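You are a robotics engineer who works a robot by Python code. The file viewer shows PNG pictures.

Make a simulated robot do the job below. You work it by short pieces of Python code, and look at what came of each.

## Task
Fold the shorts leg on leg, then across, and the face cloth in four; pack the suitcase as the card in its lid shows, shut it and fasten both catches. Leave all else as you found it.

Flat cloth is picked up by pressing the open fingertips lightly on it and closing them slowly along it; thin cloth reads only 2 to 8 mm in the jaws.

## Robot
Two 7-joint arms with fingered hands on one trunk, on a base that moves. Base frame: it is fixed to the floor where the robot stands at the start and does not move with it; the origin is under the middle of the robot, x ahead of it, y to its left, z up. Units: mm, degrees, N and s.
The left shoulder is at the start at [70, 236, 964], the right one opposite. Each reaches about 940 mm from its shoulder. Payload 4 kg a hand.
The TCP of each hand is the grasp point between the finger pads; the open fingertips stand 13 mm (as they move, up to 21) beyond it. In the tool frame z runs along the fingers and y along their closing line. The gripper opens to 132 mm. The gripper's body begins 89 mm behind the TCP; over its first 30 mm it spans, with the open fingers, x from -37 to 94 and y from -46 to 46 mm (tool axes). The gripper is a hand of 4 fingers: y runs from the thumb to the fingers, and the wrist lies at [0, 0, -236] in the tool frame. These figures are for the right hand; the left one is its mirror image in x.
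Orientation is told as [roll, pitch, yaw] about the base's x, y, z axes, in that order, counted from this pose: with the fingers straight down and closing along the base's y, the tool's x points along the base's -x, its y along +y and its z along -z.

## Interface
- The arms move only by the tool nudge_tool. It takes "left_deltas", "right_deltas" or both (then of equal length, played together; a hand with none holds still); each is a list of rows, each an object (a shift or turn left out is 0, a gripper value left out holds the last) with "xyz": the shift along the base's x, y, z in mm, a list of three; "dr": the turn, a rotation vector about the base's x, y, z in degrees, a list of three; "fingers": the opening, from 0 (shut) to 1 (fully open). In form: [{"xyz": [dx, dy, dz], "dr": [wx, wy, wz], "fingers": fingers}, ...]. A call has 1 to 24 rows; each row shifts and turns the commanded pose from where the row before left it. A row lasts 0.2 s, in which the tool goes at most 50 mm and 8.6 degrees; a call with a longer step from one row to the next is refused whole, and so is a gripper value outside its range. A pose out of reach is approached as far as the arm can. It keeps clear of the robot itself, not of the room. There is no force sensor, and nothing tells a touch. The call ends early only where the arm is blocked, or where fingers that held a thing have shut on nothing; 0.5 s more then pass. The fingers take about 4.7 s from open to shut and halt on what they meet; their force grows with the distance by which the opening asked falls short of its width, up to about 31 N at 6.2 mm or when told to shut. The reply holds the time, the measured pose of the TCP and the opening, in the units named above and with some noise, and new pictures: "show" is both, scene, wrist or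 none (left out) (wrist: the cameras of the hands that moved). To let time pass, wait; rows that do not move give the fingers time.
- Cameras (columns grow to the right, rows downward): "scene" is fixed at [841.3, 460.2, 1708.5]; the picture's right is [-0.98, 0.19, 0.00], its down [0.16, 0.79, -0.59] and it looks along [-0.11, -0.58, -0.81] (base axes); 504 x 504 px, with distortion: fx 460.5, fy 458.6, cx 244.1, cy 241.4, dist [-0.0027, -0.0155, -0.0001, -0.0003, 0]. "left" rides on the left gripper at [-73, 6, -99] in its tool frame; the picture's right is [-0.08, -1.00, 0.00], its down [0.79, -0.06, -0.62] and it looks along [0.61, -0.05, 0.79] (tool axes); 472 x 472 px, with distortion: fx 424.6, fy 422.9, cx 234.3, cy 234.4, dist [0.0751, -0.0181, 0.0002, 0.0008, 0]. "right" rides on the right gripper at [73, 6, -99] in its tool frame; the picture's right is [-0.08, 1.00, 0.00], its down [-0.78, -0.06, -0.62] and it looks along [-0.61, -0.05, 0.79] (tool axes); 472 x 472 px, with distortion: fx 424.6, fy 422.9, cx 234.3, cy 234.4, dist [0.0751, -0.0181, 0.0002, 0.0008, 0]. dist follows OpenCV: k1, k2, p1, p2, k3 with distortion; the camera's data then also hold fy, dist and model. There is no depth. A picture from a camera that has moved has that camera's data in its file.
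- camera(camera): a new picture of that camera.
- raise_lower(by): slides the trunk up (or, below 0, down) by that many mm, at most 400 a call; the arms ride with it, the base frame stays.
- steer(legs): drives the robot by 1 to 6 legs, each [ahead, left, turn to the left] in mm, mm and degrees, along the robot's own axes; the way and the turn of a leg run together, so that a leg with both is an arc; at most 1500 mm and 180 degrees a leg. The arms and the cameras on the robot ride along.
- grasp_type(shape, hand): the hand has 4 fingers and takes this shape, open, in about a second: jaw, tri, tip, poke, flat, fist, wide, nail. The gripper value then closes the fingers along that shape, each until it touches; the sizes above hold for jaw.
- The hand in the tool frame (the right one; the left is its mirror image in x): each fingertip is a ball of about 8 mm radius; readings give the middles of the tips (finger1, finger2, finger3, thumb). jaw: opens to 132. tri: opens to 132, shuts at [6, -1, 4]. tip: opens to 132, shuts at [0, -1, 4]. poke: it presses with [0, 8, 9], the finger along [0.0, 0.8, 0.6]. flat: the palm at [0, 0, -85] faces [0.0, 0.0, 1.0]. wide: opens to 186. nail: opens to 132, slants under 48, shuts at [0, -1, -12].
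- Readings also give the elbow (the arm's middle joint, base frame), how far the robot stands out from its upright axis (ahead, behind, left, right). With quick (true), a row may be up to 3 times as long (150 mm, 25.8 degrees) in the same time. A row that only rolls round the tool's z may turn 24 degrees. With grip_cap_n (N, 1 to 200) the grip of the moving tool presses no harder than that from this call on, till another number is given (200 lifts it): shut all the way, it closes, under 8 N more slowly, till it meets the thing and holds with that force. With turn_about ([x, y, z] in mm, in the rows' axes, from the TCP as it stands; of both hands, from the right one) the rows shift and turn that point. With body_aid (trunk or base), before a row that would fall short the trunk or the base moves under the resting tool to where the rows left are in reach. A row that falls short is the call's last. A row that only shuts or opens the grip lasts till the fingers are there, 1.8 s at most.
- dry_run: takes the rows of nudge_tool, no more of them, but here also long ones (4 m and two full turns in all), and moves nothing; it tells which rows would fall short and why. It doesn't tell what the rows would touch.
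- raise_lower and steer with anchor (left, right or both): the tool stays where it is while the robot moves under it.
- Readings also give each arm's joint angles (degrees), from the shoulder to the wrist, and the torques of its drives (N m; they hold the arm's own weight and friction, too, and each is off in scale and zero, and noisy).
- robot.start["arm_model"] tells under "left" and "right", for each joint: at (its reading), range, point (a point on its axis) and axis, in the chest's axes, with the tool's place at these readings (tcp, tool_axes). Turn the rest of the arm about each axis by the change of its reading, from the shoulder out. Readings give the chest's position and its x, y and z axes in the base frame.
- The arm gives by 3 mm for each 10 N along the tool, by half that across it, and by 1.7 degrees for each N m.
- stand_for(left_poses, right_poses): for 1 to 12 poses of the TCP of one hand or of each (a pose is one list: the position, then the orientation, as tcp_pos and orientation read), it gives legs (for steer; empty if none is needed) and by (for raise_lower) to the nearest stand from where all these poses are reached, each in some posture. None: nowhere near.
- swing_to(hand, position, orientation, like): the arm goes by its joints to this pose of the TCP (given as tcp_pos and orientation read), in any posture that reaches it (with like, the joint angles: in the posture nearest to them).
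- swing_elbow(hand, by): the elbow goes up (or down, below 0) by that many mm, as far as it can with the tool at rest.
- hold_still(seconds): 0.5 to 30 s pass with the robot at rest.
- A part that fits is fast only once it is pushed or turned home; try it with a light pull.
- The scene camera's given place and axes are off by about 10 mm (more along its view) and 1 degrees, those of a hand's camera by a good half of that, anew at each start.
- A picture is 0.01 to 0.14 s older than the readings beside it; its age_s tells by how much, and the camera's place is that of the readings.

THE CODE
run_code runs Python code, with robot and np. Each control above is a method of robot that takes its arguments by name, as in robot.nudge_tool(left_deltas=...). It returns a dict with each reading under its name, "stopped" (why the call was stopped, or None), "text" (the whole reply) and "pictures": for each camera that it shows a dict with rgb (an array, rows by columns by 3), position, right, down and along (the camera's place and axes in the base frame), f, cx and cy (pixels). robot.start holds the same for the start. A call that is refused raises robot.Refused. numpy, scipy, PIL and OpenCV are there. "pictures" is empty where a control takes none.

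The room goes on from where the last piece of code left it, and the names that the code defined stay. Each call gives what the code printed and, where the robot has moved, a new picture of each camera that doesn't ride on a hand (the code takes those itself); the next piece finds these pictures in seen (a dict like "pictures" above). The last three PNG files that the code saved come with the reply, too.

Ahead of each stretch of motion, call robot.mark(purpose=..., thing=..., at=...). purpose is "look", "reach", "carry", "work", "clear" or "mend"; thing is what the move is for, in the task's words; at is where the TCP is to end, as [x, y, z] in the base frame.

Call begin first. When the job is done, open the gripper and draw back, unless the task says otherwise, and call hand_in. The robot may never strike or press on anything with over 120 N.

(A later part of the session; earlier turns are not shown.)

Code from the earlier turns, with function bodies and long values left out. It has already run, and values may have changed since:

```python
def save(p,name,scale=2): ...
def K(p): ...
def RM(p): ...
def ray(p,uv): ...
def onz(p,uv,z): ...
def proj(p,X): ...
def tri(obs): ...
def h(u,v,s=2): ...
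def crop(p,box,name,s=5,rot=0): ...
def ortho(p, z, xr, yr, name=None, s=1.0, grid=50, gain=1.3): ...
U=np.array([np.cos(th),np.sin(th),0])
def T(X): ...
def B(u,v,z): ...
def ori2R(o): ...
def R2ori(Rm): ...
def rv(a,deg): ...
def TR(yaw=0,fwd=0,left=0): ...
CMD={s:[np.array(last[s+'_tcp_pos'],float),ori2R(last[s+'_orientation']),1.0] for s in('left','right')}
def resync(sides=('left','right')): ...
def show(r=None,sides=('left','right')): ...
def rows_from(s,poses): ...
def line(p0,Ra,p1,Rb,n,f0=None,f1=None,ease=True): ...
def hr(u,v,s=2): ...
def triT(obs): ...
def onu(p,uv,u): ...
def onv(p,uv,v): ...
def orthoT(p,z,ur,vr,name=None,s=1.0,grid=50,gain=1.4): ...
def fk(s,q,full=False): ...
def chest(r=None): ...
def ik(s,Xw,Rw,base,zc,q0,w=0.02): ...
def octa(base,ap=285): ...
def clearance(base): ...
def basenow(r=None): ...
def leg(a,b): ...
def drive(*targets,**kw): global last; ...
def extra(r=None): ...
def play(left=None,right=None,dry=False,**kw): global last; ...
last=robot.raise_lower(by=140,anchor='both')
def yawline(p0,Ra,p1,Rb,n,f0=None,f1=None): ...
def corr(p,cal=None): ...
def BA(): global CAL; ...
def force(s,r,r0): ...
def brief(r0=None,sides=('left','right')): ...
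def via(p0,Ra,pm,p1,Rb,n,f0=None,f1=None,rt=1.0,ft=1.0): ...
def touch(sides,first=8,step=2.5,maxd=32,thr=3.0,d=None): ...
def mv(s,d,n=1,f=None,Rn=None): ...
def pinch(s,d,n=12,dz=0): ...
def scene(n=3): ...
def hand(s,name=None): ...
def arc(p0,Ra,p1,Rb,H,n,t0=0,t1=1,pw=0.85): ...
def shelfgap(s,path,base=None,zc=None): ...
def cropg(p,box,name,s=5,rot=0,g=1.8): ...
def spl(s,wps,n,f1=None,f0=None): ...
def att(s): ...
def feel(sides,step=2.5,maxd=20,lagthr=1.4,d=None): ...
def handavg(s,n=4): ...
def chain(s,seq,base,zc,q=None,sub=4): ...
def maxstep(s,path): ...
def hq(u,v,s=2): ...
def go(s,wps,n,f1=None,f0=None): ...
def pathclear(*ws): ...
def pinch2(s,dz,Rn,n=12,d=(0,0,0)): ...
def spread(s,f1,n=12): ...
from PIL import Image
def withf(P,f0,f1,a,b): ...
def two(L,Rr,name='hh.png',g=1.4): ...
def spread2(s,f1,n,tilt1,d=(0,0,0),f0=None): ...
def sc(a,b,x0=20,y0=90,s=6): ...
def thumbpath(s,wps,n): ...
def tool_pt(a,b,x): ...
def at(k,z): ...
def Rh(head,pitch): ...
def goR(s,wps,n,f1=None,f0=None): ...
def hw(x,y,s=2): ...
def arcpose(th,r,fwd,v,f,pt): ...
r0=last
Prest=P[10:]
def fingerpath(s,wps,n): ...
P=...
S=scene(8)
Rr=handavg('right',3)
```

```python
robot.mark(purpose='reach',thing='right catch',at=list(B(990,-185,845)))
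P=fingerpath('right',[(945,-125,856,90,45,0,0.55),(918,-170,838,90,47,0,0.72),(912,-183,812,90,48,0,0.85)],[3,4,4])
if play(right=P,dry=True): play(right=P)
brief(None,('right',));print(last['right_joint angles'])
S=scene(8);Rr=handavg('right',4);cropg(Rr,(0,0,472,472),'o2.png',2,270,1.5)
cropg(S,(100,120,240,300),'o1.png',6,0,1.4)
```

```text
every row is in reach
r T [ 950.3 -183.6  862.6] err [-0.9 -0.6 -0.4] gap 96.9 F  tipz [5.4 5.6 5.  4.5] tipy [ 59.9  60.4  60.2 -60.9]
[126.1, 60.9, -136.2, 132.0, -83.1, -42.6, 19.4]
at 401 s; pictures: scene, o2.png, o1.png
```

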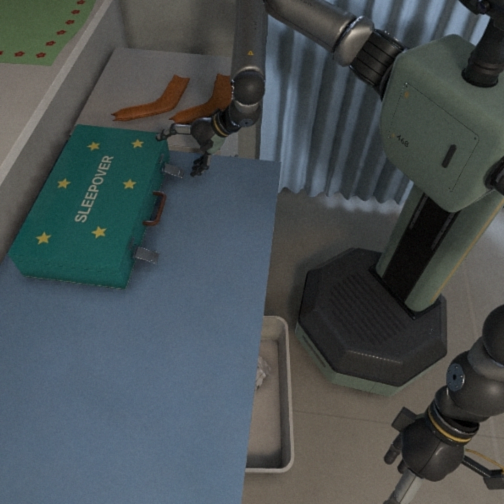

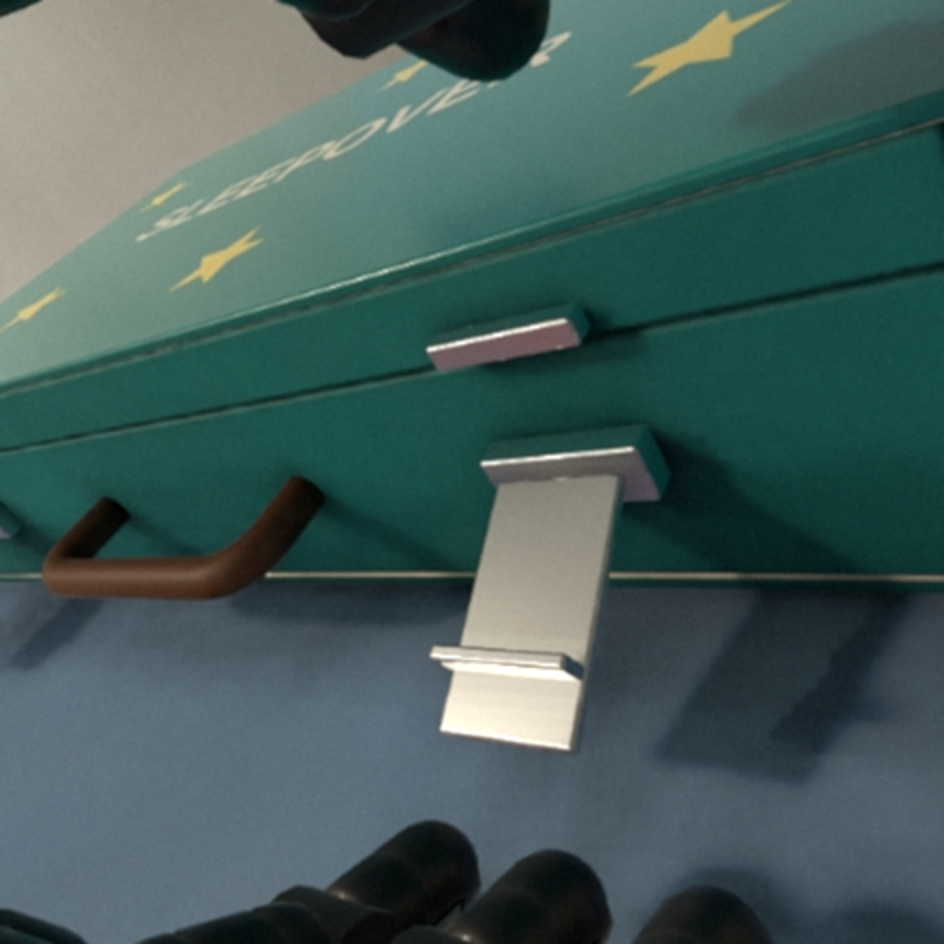

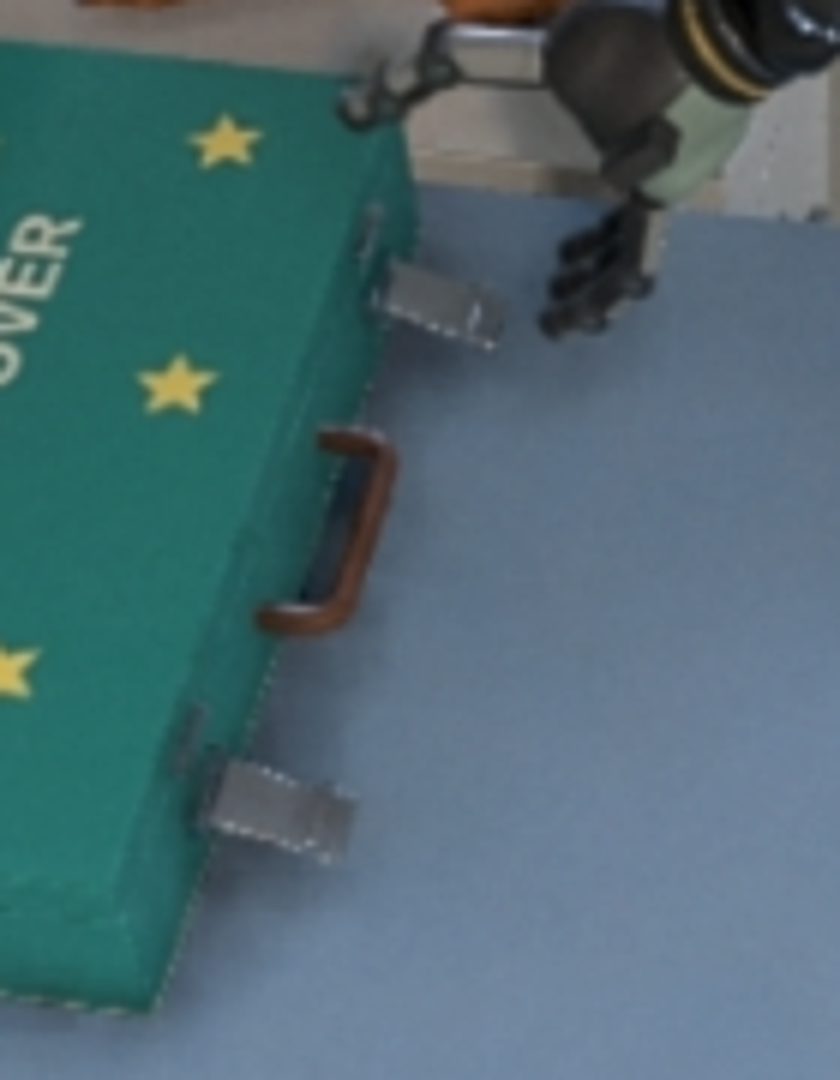

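```python
for uv in ((270,577),(620,583),(940,586)): print('wall foot',T(onz(Rr,hw(*uv),783.5)))
sc6=lambda a,b: sc(a,b,100,120,6)
print('tip left',triT([(Rr,hw(441,730)),(S,sc6(492,346))]),'root left',triT([(Rr,hw(497,487)),(S,sc6(386,306))]),'tip right',triT([(Rr,hw(572,750)),(S,sc6(507,300))]))
for nm,uv,uu in (('lug top L',(427,349),992),('lug top R',(565,318),992),('lug bot R',(580,345),992),('lug wall R',(576,303),998),('seam',(700,316),998),('block top L',(482,464),993),('block top R',(633,446),993),('block bot R',(658,500),993),('flap root L',(497,487),990),('flap root R',(618,477),990),('lid top edge',(700,168),999)):
    print(nm,T(onu(Rr,hw(*uv),uu)))
for vv in (-195,-198,-201):
    print(vv,'root',T(onv(Rr,hw(618,477),vv)),'tip',T(onv(Rr,hw(572,750),vv)),'hook base',T(onv(Rr,hw(583,678),vv)),'hook top',T(onv(Rr,hw(562,660),vv)))
```

```text
wall foot [999.5 -19.7 783.5]
wall foot [ 997.9 -152.7  783.5]
wall foot [ 998.3 -220.5  783.5]
tip left (array([ 939.9, -143.2,  807.3]), [0.1, 0.1]) root left (array([ 986.8, -144.1,  825.9]), [1.0, 1.0]) tip right (array([ 939.6, -172.6,  807.2]), [0.3, 0.3])
lug top L [ 992.  -143.6  860.5]
lug top R [ 992.  -175.9  860.8]
lug bot R [ 992.  -176.2  854.8]
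lug wall R [ 998.  -175.4  860. ]
seam [ 998.  -196.3  852.4]
block top L [ 993.  -138.9  828.8]
block top R [ 993.  -176.3  829.6]
block bot R [ 993.  -176.   814.9]
flap root L [ 990.  -142.   824.3]
flap root R [ 990.  -172.   824.5]
lid top edge [ 999.  -204.1  876.7]
-195 root [ 957.2 -195.   853.4] tip [ 921.9 -195.   840.4] hook base [ 930.1 -195.   843.7] hook top [ 928.7 -195.   849.1]
-198 root [ 952.9 -198.   857.1] tip [ 919.5 -198.   844.9] hook base [ 927.2 -198.   847.9] hook top [ 925.9 -198.   853.1]
-201 root [ 948.6 -201.   860.9] tip [ 917.  -201.   849.3] hook base [ 924.4 -201.   852.2] hook top [ 923.2 -201.   857.1]
at 401 s; pictures: none, as the robot has not moved
```

```python
def flap(Hc,v,al,rho=45,fw=46,f=0.85,off=9.5,yaw=90):
    a=np.radians(al);return (Hc[0]-rho*np.cos(a)-off*np.sin(a),v,Hc[1]+rho*np.sin(a)-off*np.cos(a),yaw,fw,0,f)
HR=(990,823);vR=-158
P=fingerpath('right',[(922,-165,799,90,48,0,0.85),(948,vR,797,90,48,0,0.85)],[3,3])
if play(right=P,dry=True):
    play(right=P)
    robot.mark(purpose='work',thing='right catch',at=list(B(1020,vR,915)))
    P=fingerpath('right',[flap(HR,vR,a,45,48-max(0,a)/9) for a in (-12,0,14,28,42,56,68,76,80)],1)
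    if play(right=P,dry=True): play(right=P)
brief(None,('right',));print(last['right_joint angles'])
S=scene(8);Rr=handavg('right',4);cropg(Rr,(0,0,472,472),'o2.png',2,270,1.5)
cropg(S,(100,120,240,300),'o1.png',6,0,1.4)
```

```text
every row is in reach
every row is in reach
r T [1019.2 -158.6  909.4] err [-0.2 -0.6 -0.6] gap 112.6 F  tipz [5.6 5.9 5.  4.6] tipy [ 65.1  65.   63.8 -66. ]
[130.0, 61.3, -129.3, 113.3, -77.1, -23.9, -4.3]
at 405 s; pictures: scene, o2.png, o1.png
```

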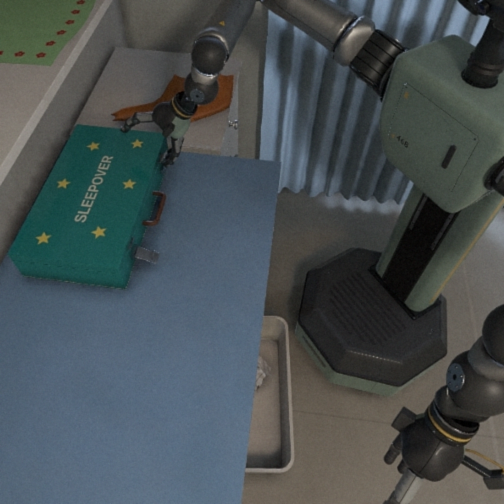

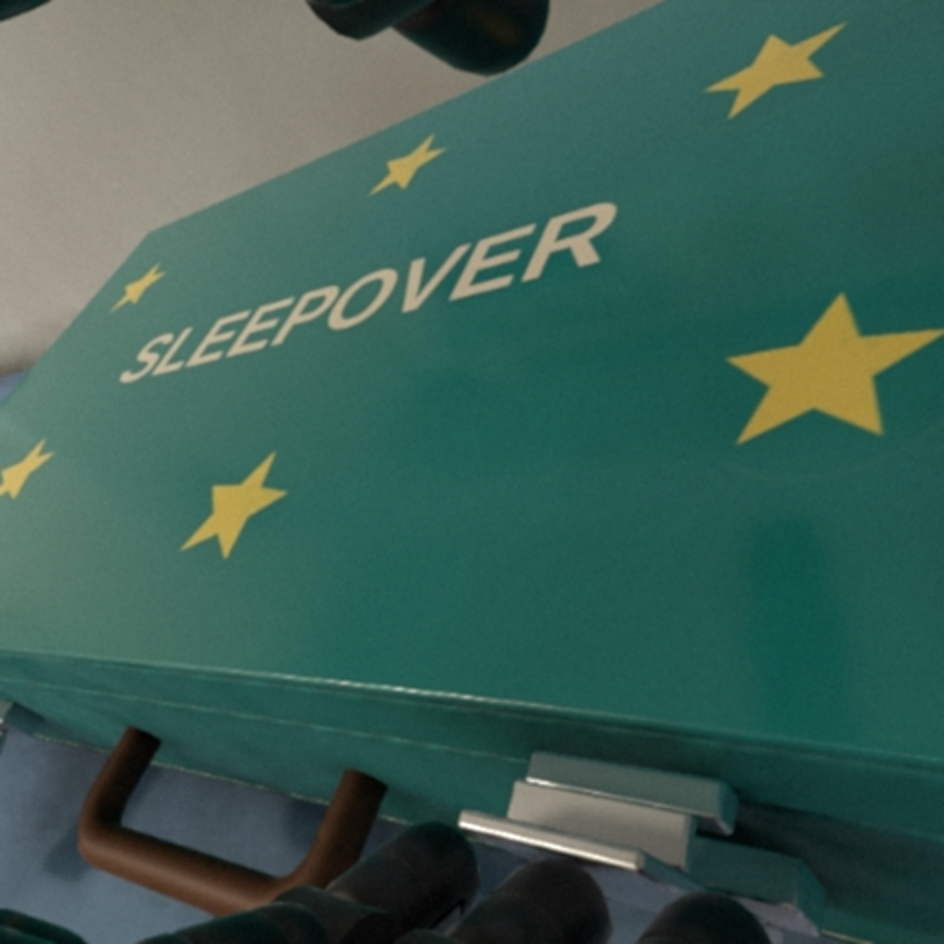

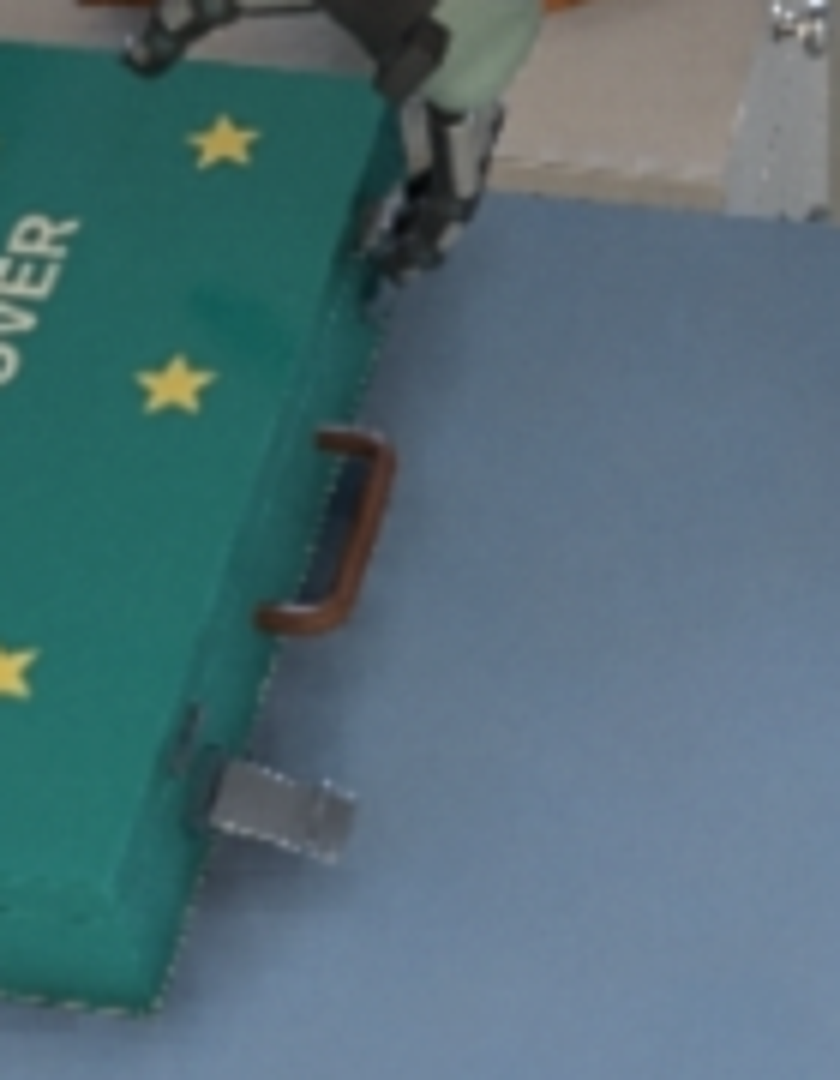

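```python
r0=feel(('right',),2.5,10,1.6,d=U)
brief(r0,('right',))
S=scene(8);Rr=handavg('right',4);cropg(Rr,(0,0,472,472),'o2.png',2,270,1.5)
cropg(S,(100,120,240,300),'o1.png',6,0,1.4)
```

```text
r cmd [1021.9 -158.   910. ] lag 0.2 F [-1.1 -0.1  0.1]
r cmd [1024.4 -158.   910. ] lag 0.4 F [-1.3  0.1 -0.1]
r cmd [1026.9 -158.   910. ] lag 0.8 F [-3.2 -0.3  0.5]
r cmd [1029.4 -158.   910. ] lag 2.2 F [-4.3 -0.1  0.4]
r T [1027.1 -158.4  909.8] err [-2.3 -0.4 -0.2] gap 112.6 F [-4.3 -0.1  0.4] tipz [4.8 4.3 5.  3. ] tipy [ 64.9  66.2  63.8 -66.4]
at 407 s; pictures: scene, o2.png, o1.png
```

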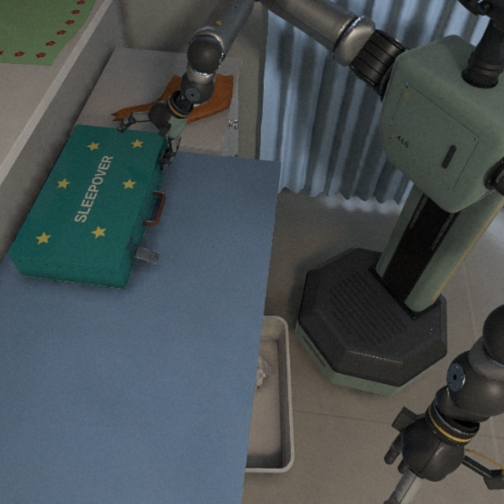

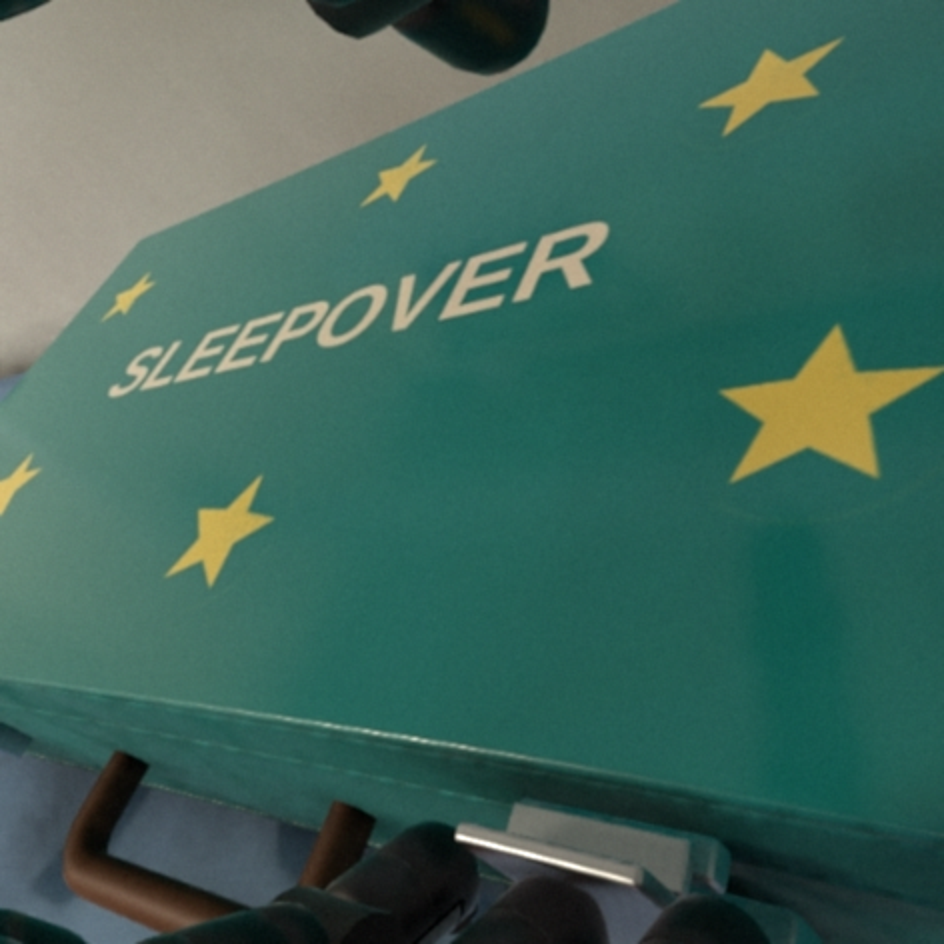

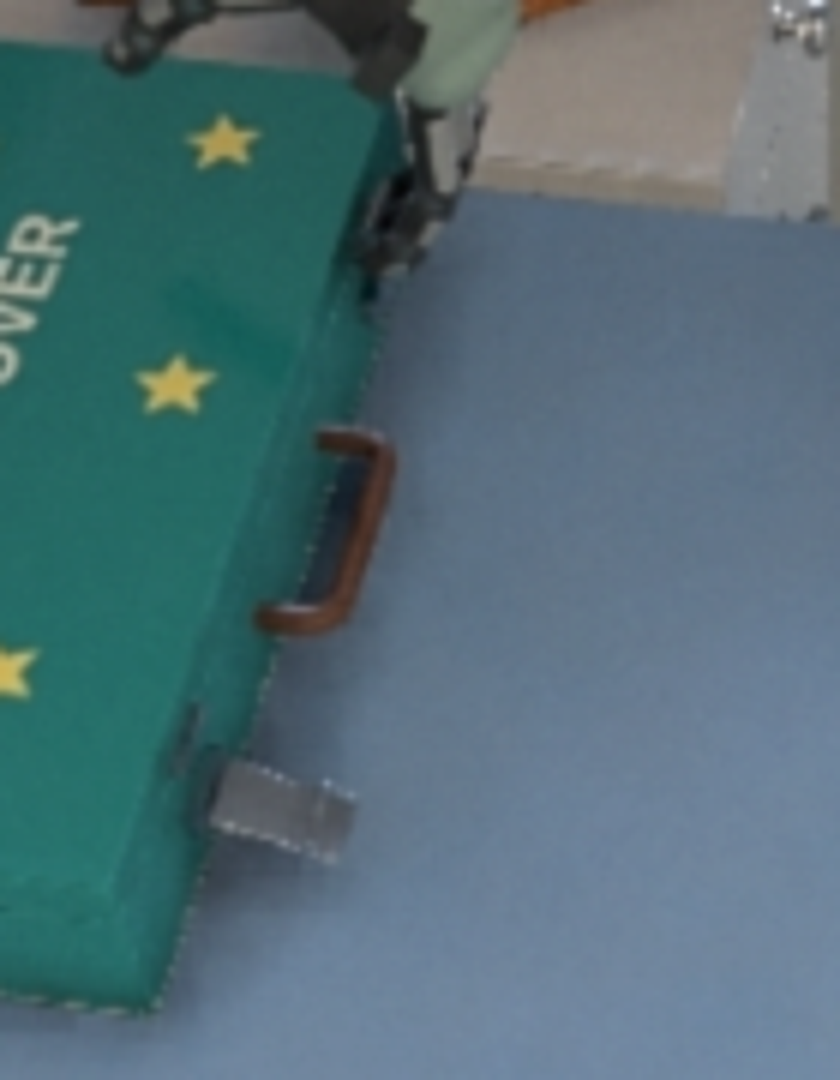

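```python
Ra=Rr
play(right=mv('right',(2.5,0,0),1)+[(CMD['right'][0]+U*2.5,CMD['right'][1],None)])
brief(r0,('right',))
Rb=handavg('right',4)
robot.mark(purpose='clear',thing='right catch',at=list(B(985,-150,895)))
P=fingerpath('right',[(945,-158,858,90,44,0,0.85)],4)
play(right=P)
S=scene(8);Rr=handavg('right',4);cropg(Rr,(0,0,472,472),'o2.png',2,270,1.5)
def side(ps,box,name,s=5,g=1.6):
    ims=[Image.fromarray(np.clip(p['rgb']*g,0,255).astype(np.uint8)).rotate(270,expand=True).crop(box) for p in ps]
    Image.fromarray(np.vstack([np.array(i.resize((i.width*s,i.height*s),Image.BICUBIC)) for i in ims])).save(name)
side([Ra,Rb],(200,370,420,472),'o3.png')
cropg(S,(100,120,240,300),'o1.png',6,0,1.4)
```

```text
r T [1030.4 -158.9  909.4] err [-1.5 -0.9 -0.6] gap 112.6 F [-1.8  1.4 -1.8] tipz [5.1 4.6 5.  3. ] tipy [ 64.3  64.3  63.8 -66.4]
at 409 s; pictures: scene, o2.png, o3.png, o1.png
```

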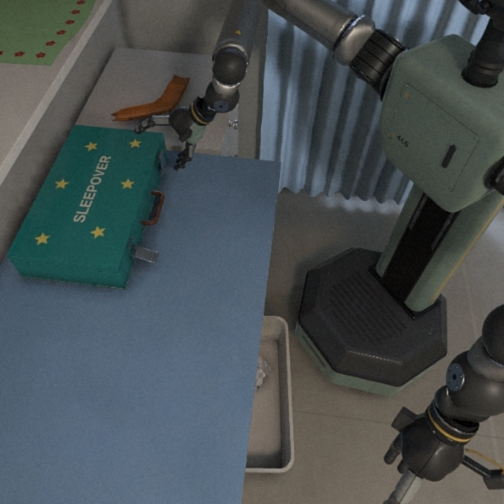

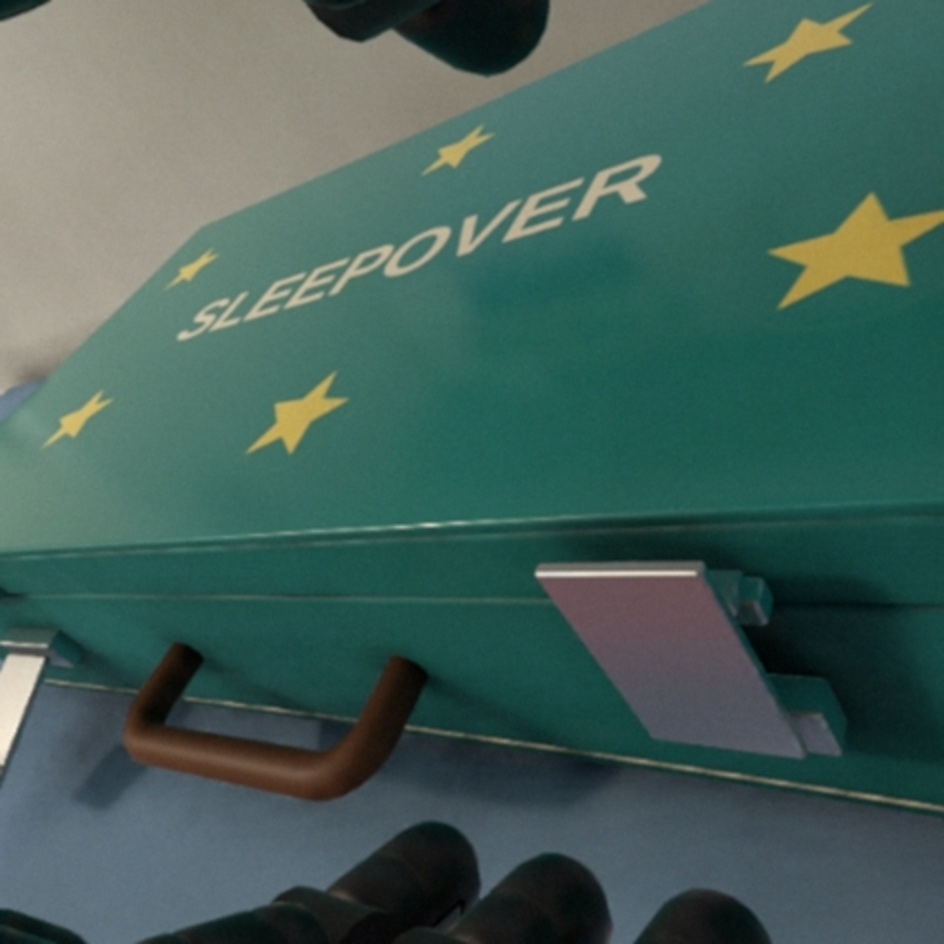

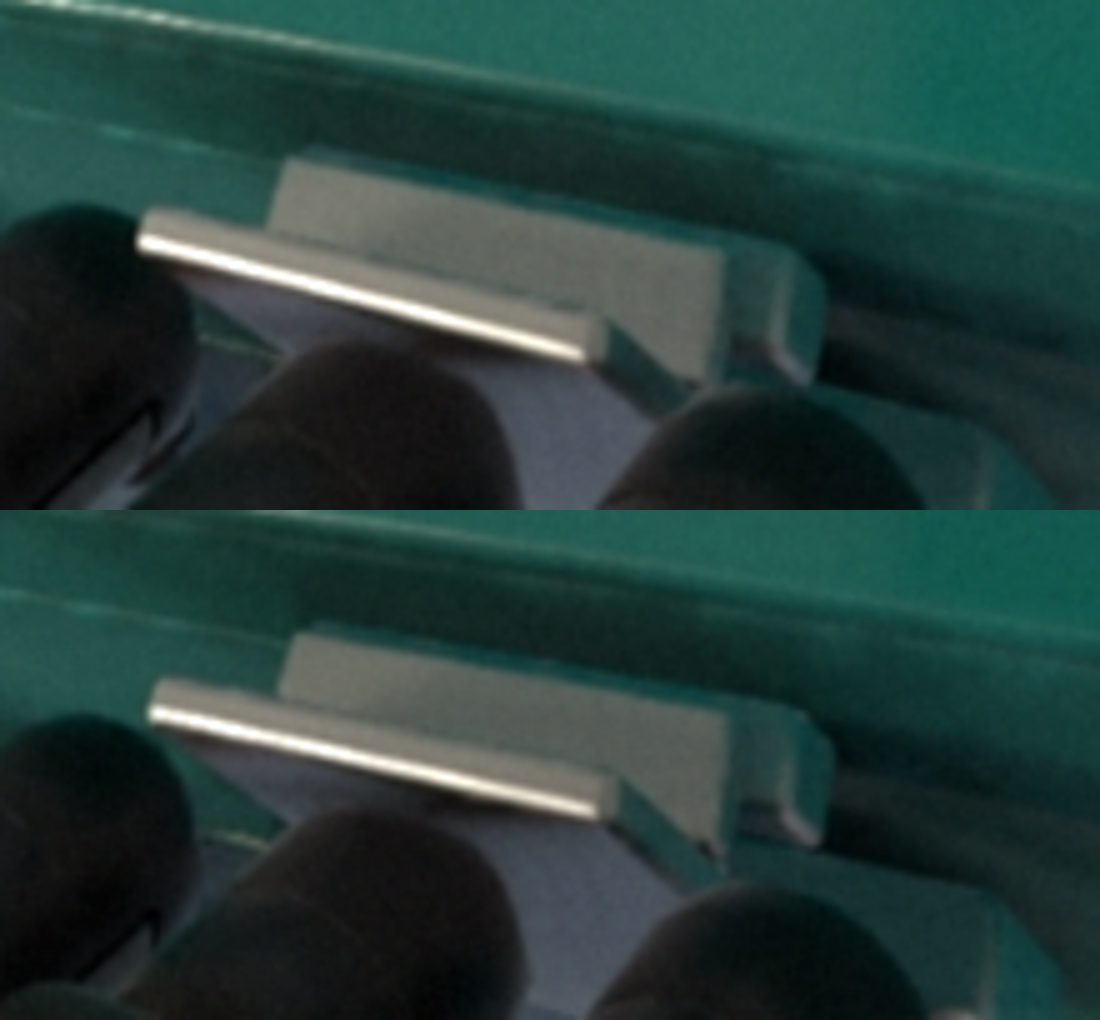

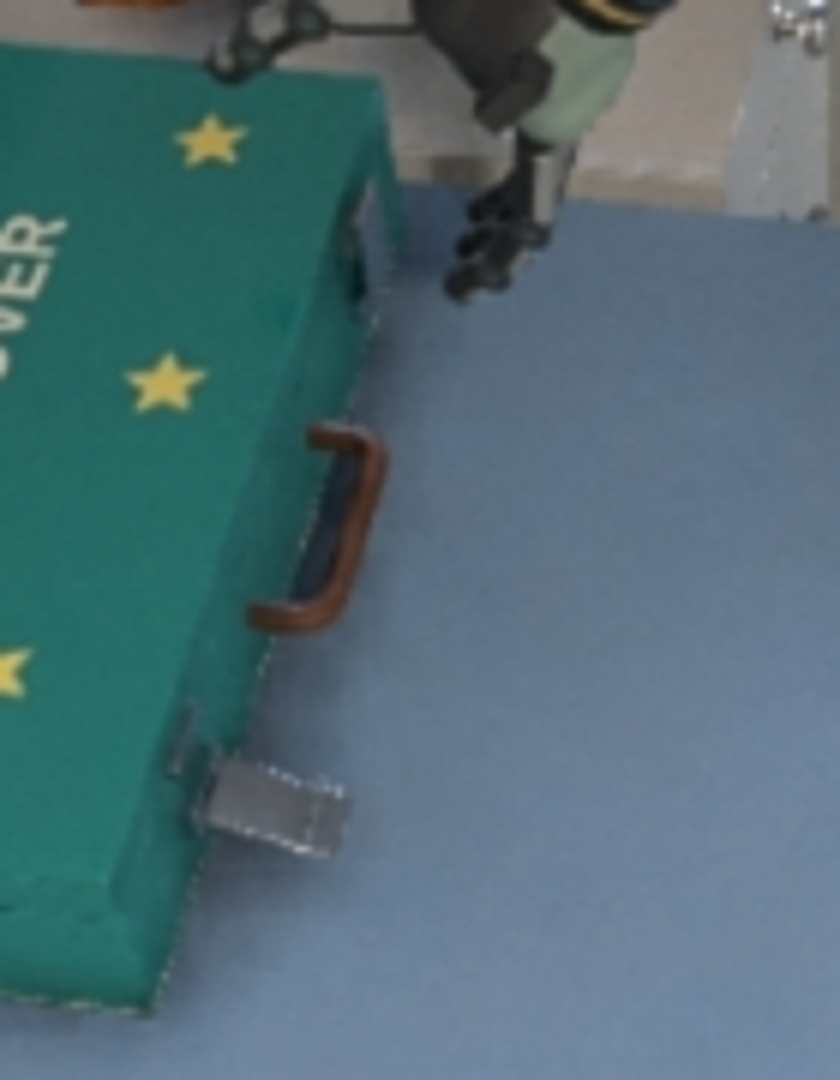

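```python
side([Rr],(250,255,450,400),'o3.png',6,1.7)
for vv in (-171,-173,-175):
    a=T(onv(Rr,hw(701,574),vv));b=T(onv(Rr,hw(803,756),vv));print(vv,a,b,round(np.degrees(np.arctan2(a[2]-b[2],b[0]-a[0])),1),round(np.linalg.norm(a-b),1))
for vv in (-141,-143,-145):
    a=T(onv(Rr,hw(536,574),vv));b=T(onv(Rr,hw(652,736),vv));print(vv,a,b,round(np.degrees(np.arctan2(a[2]-b[2],b[0]-a[0])),1),round(np.linalg.norm(a-b),1))
for uv in ((50,686),(430,733),(940,812)): print('wall foot',T(onz(Rr,hw(*uv),783.5)))
```

```text
-171 [ 998.5 -171.   868. ] [ 998.5 -171.   811.2] 90.1 56.8
-173 [ 995.7 -173.   871.7] [ 995.6 -173.   816.9] 90.1 54.8
-175 [ 992.8 -175.   875.3] [ 992.8 -175.   822.6] 90.1 52.8
-141 [ 996.6 -141.   870.2] [ 996.5 -141.   814.5] 90.2 55.6
-143 [ 994.8 -143.   872.5] [ 994.7 -143.   818.2] 90.2 54.3
-145 [ 993.  -145.   874.9] [ 992.9 -145.   821.8] 90.2 53.0
wall foot [999.8 175.3 783.5]
wall foot [1003.4  -52.9  783.5]
wall foot [1004.7 -188.8  783.5]
at 409 s; pictures: o3.png
```

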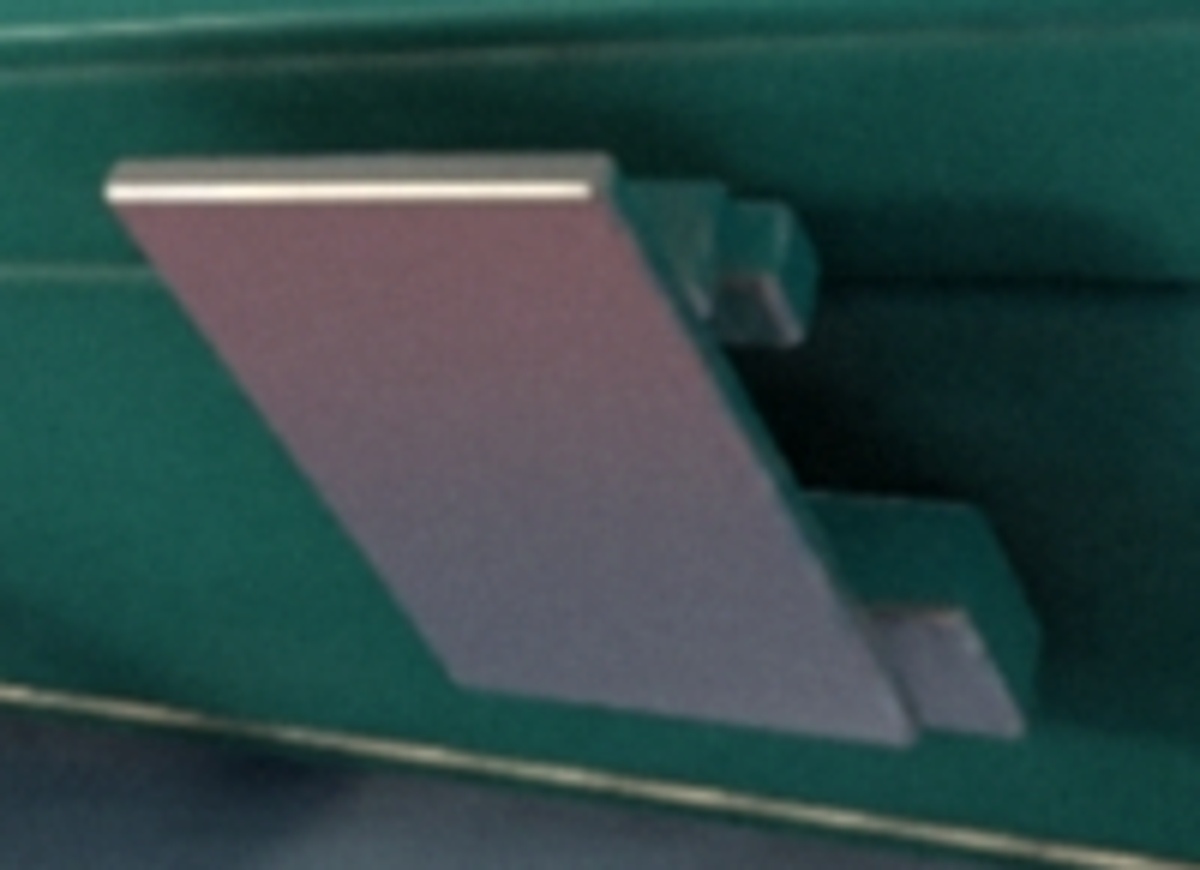

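```python
robot.mark(purpose='reach',thing='left catch',at=list(B(990,114,845)))
P=go('right',[(975,-60,900,90,46,0),(958,60,885,90,48,0),(953,112,862,90,48,0)],12)
ok=play(right=P,dry=True)
if ok: play(right=P)
brief(None,('right',));print(last['right_joint angles'])
S=scene(8);Rr=handavg('right',4);cropg(Rr,(0,0,472,472),'o2.png',2,270,1.5)
cropg(S,(100,120,240,300),'o1.png',6,0,1.4)
```

```text
every row is in reach
r T [953.  112.1 861.6] err [-0.   0.1 -0.4] gap 111.6 F  tipz [5.1 4.6 5.  4. ] tipy [ 64.3  64.3  63.8 -65.8]
[113.0, 9.9, -129.5, 87.3, -75.7, -19.7, 25.2]
at 412 s; pictures: scene, o2.png, o1.png
```

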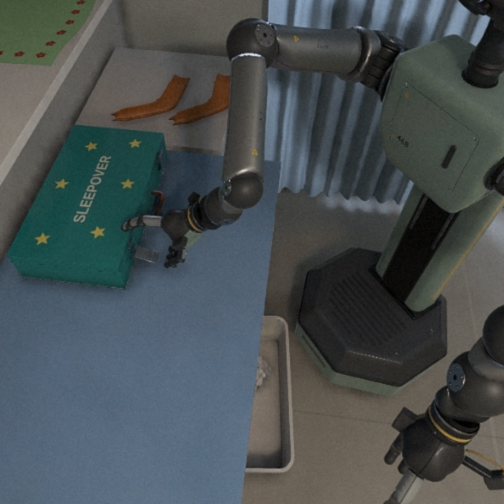

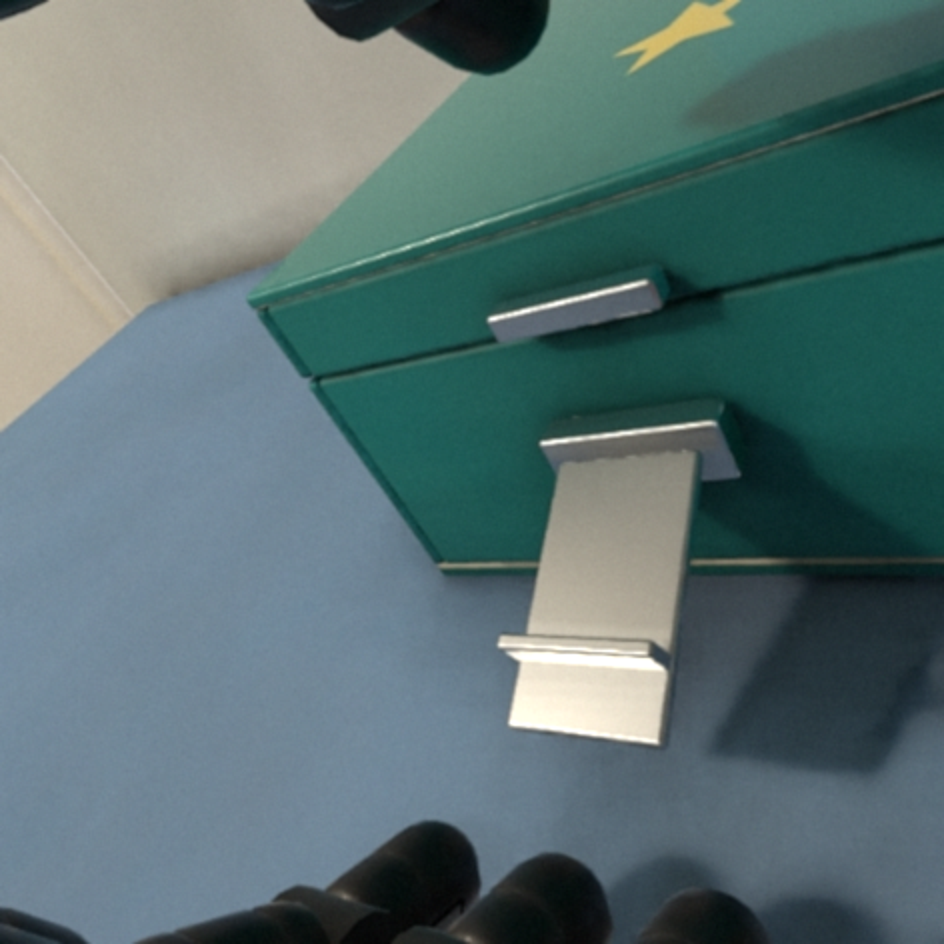

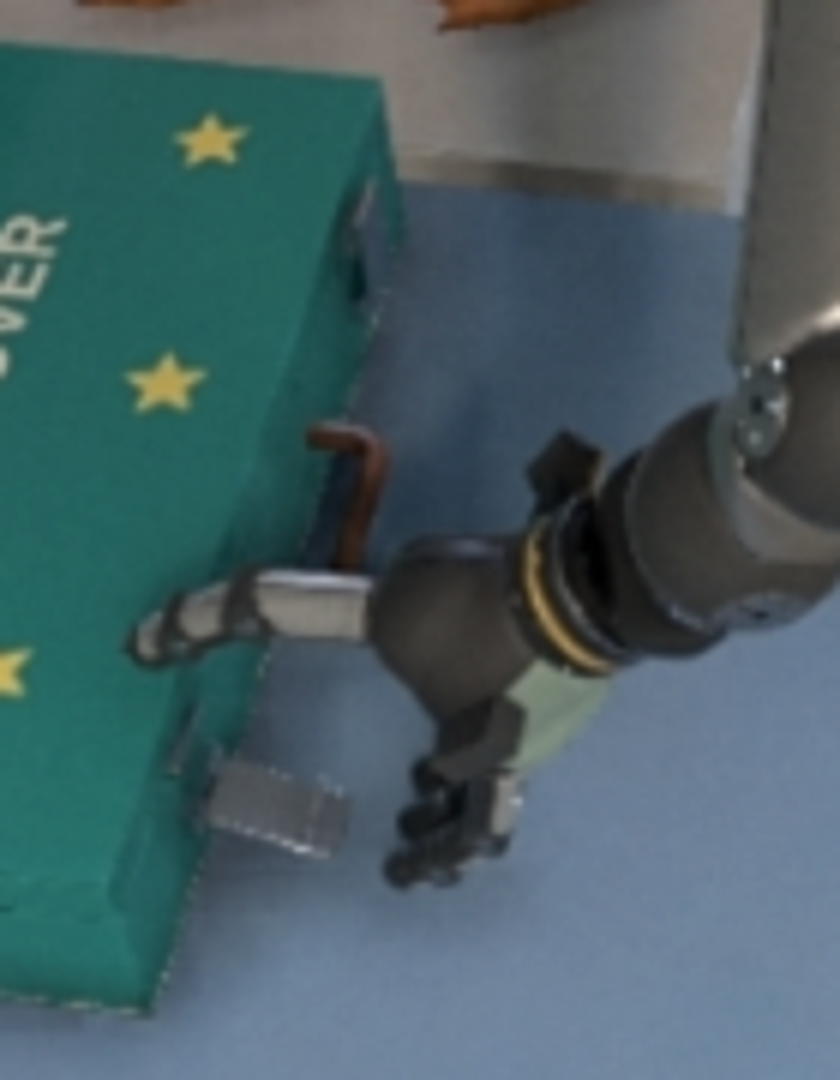

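```python
for uv in ((442,574),(700,574),(940,577)): print('wall foot',T(onz(Rr,hw(*uv),783.5)))
tl=T(onz(Rr,hw(510,725),807));tr=T(onz(Rr,hw(660,745),807));rl=T(onz(Rr,hw(560,464),824.4));rr=T(onz(Rr,hw(697,452),824.4));print(tl,tr,rl,rr)
vL=float((tl[1]+tr[1]+rl[1]+rr[1])/4);HL=(float((rl[0]+rr[0])/2),823);print(vL,HL)
if 105<vL<128 and 985<HL[0]<997:
    P=fingerpath('right',[(925,vL,799,90,48,0,0.85),(HL[0]-42,vL,797,90,48,0,0.85)],[2,3])
    if play(right=P,dry=True):
        play(right=P)
        robot.mark(purpose='work',thing='left catch',at=list(B(1028,vL,910)))
        P=fingerpath('right',[flap(HL,vL,a,45,48-max(0,a)/9) for a in (-12,0,14,28,42,56,68,77,83)],1)
        if play(right=P,dry=True):
            play(right=P)
            r0=feel(('right',),2.5,10,1.6,d=U)
            brief(r0,('right',))
S=scene(8);Ra=handavg('right',4);cropg(Ra,(0,0,472,472),'o2.png',2,270,1.5)
cropg(S,(100,120,240,300),'o1.png',6,0,1.4)
```

```text
wall foot [1001.6  199.   783.5]
wall foot [1002.   122.4  783.5]
wall foot [1001.8   74.8  783.5]
[944.7 136.2 807. ] [944.9 106.7 807. ] [996.4 138.1 824.4] [996.4 107.6 824.4]
122.15703347998803 (996.4088227487846, 823)
every row is in reach
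every row is in reach
r cmd [1030.8  122.2  910.6] lag 1.1 F [-2.1 -0.5  1.1]
r cmd [1033.3  122.2  910.6] lag 1.5 F [-4.5 -1.   1.5]
r cmd [1035.8  122.2  910.6] lag 2.1 F [-3.5  0.4 -1. ]
r T [1034.3  122.1  910.2] err [-1.5 -0.1 -0.4] gap 112.3 F [-3.5  0.4 -1. ] tipz [5.3 4.4 5.  2.5] tipy [ 64.1  64.6  63.8 -66.2]
at 419 s; pictures: scene, o2.png, o1.png
```

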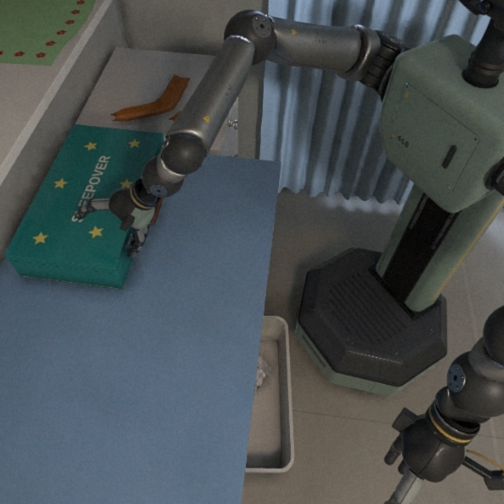

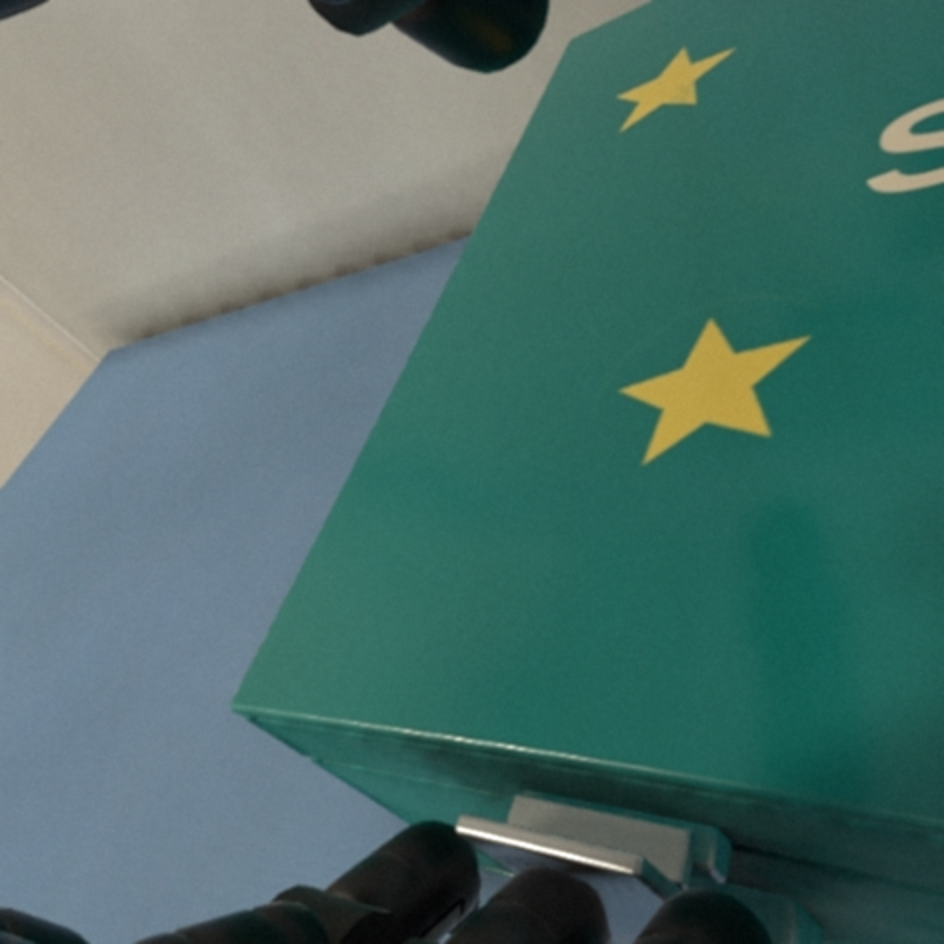

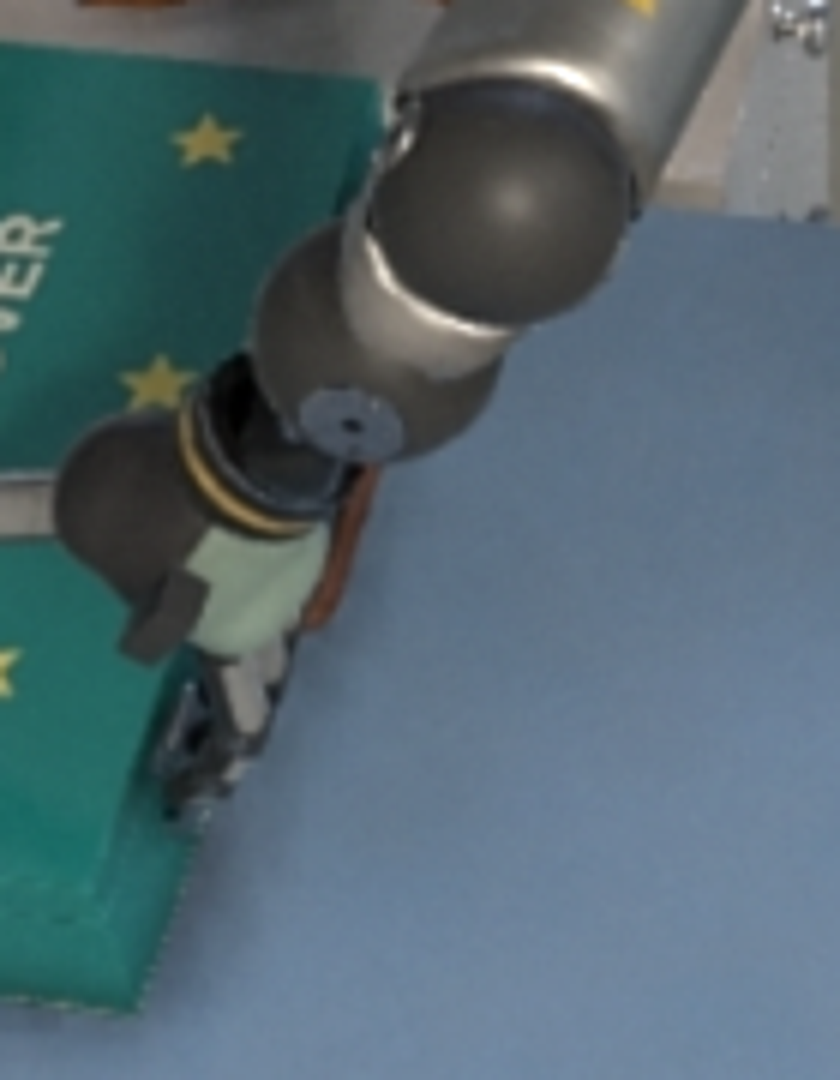

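```python
robot.mark(purpose='clear',thing='left catch',at=list(B(990,vL,900)))
P=fingerpath('right',[(950,vL,858,90,44,0,0.85)],4)
play(right=P)
S=scene(8);Rr=handavg('right',5);cropg(Rr,(0,0,472,472),'o2.png',2,270,1.5)
side([Rr],(250,255,450,400),'o3.png',6,1.5)
side([Rb,Ra],(200,370,420,472),'o1.png')
```

```text
at 420 s; pictures: scene, o2.png, o3.png, o1.png
```

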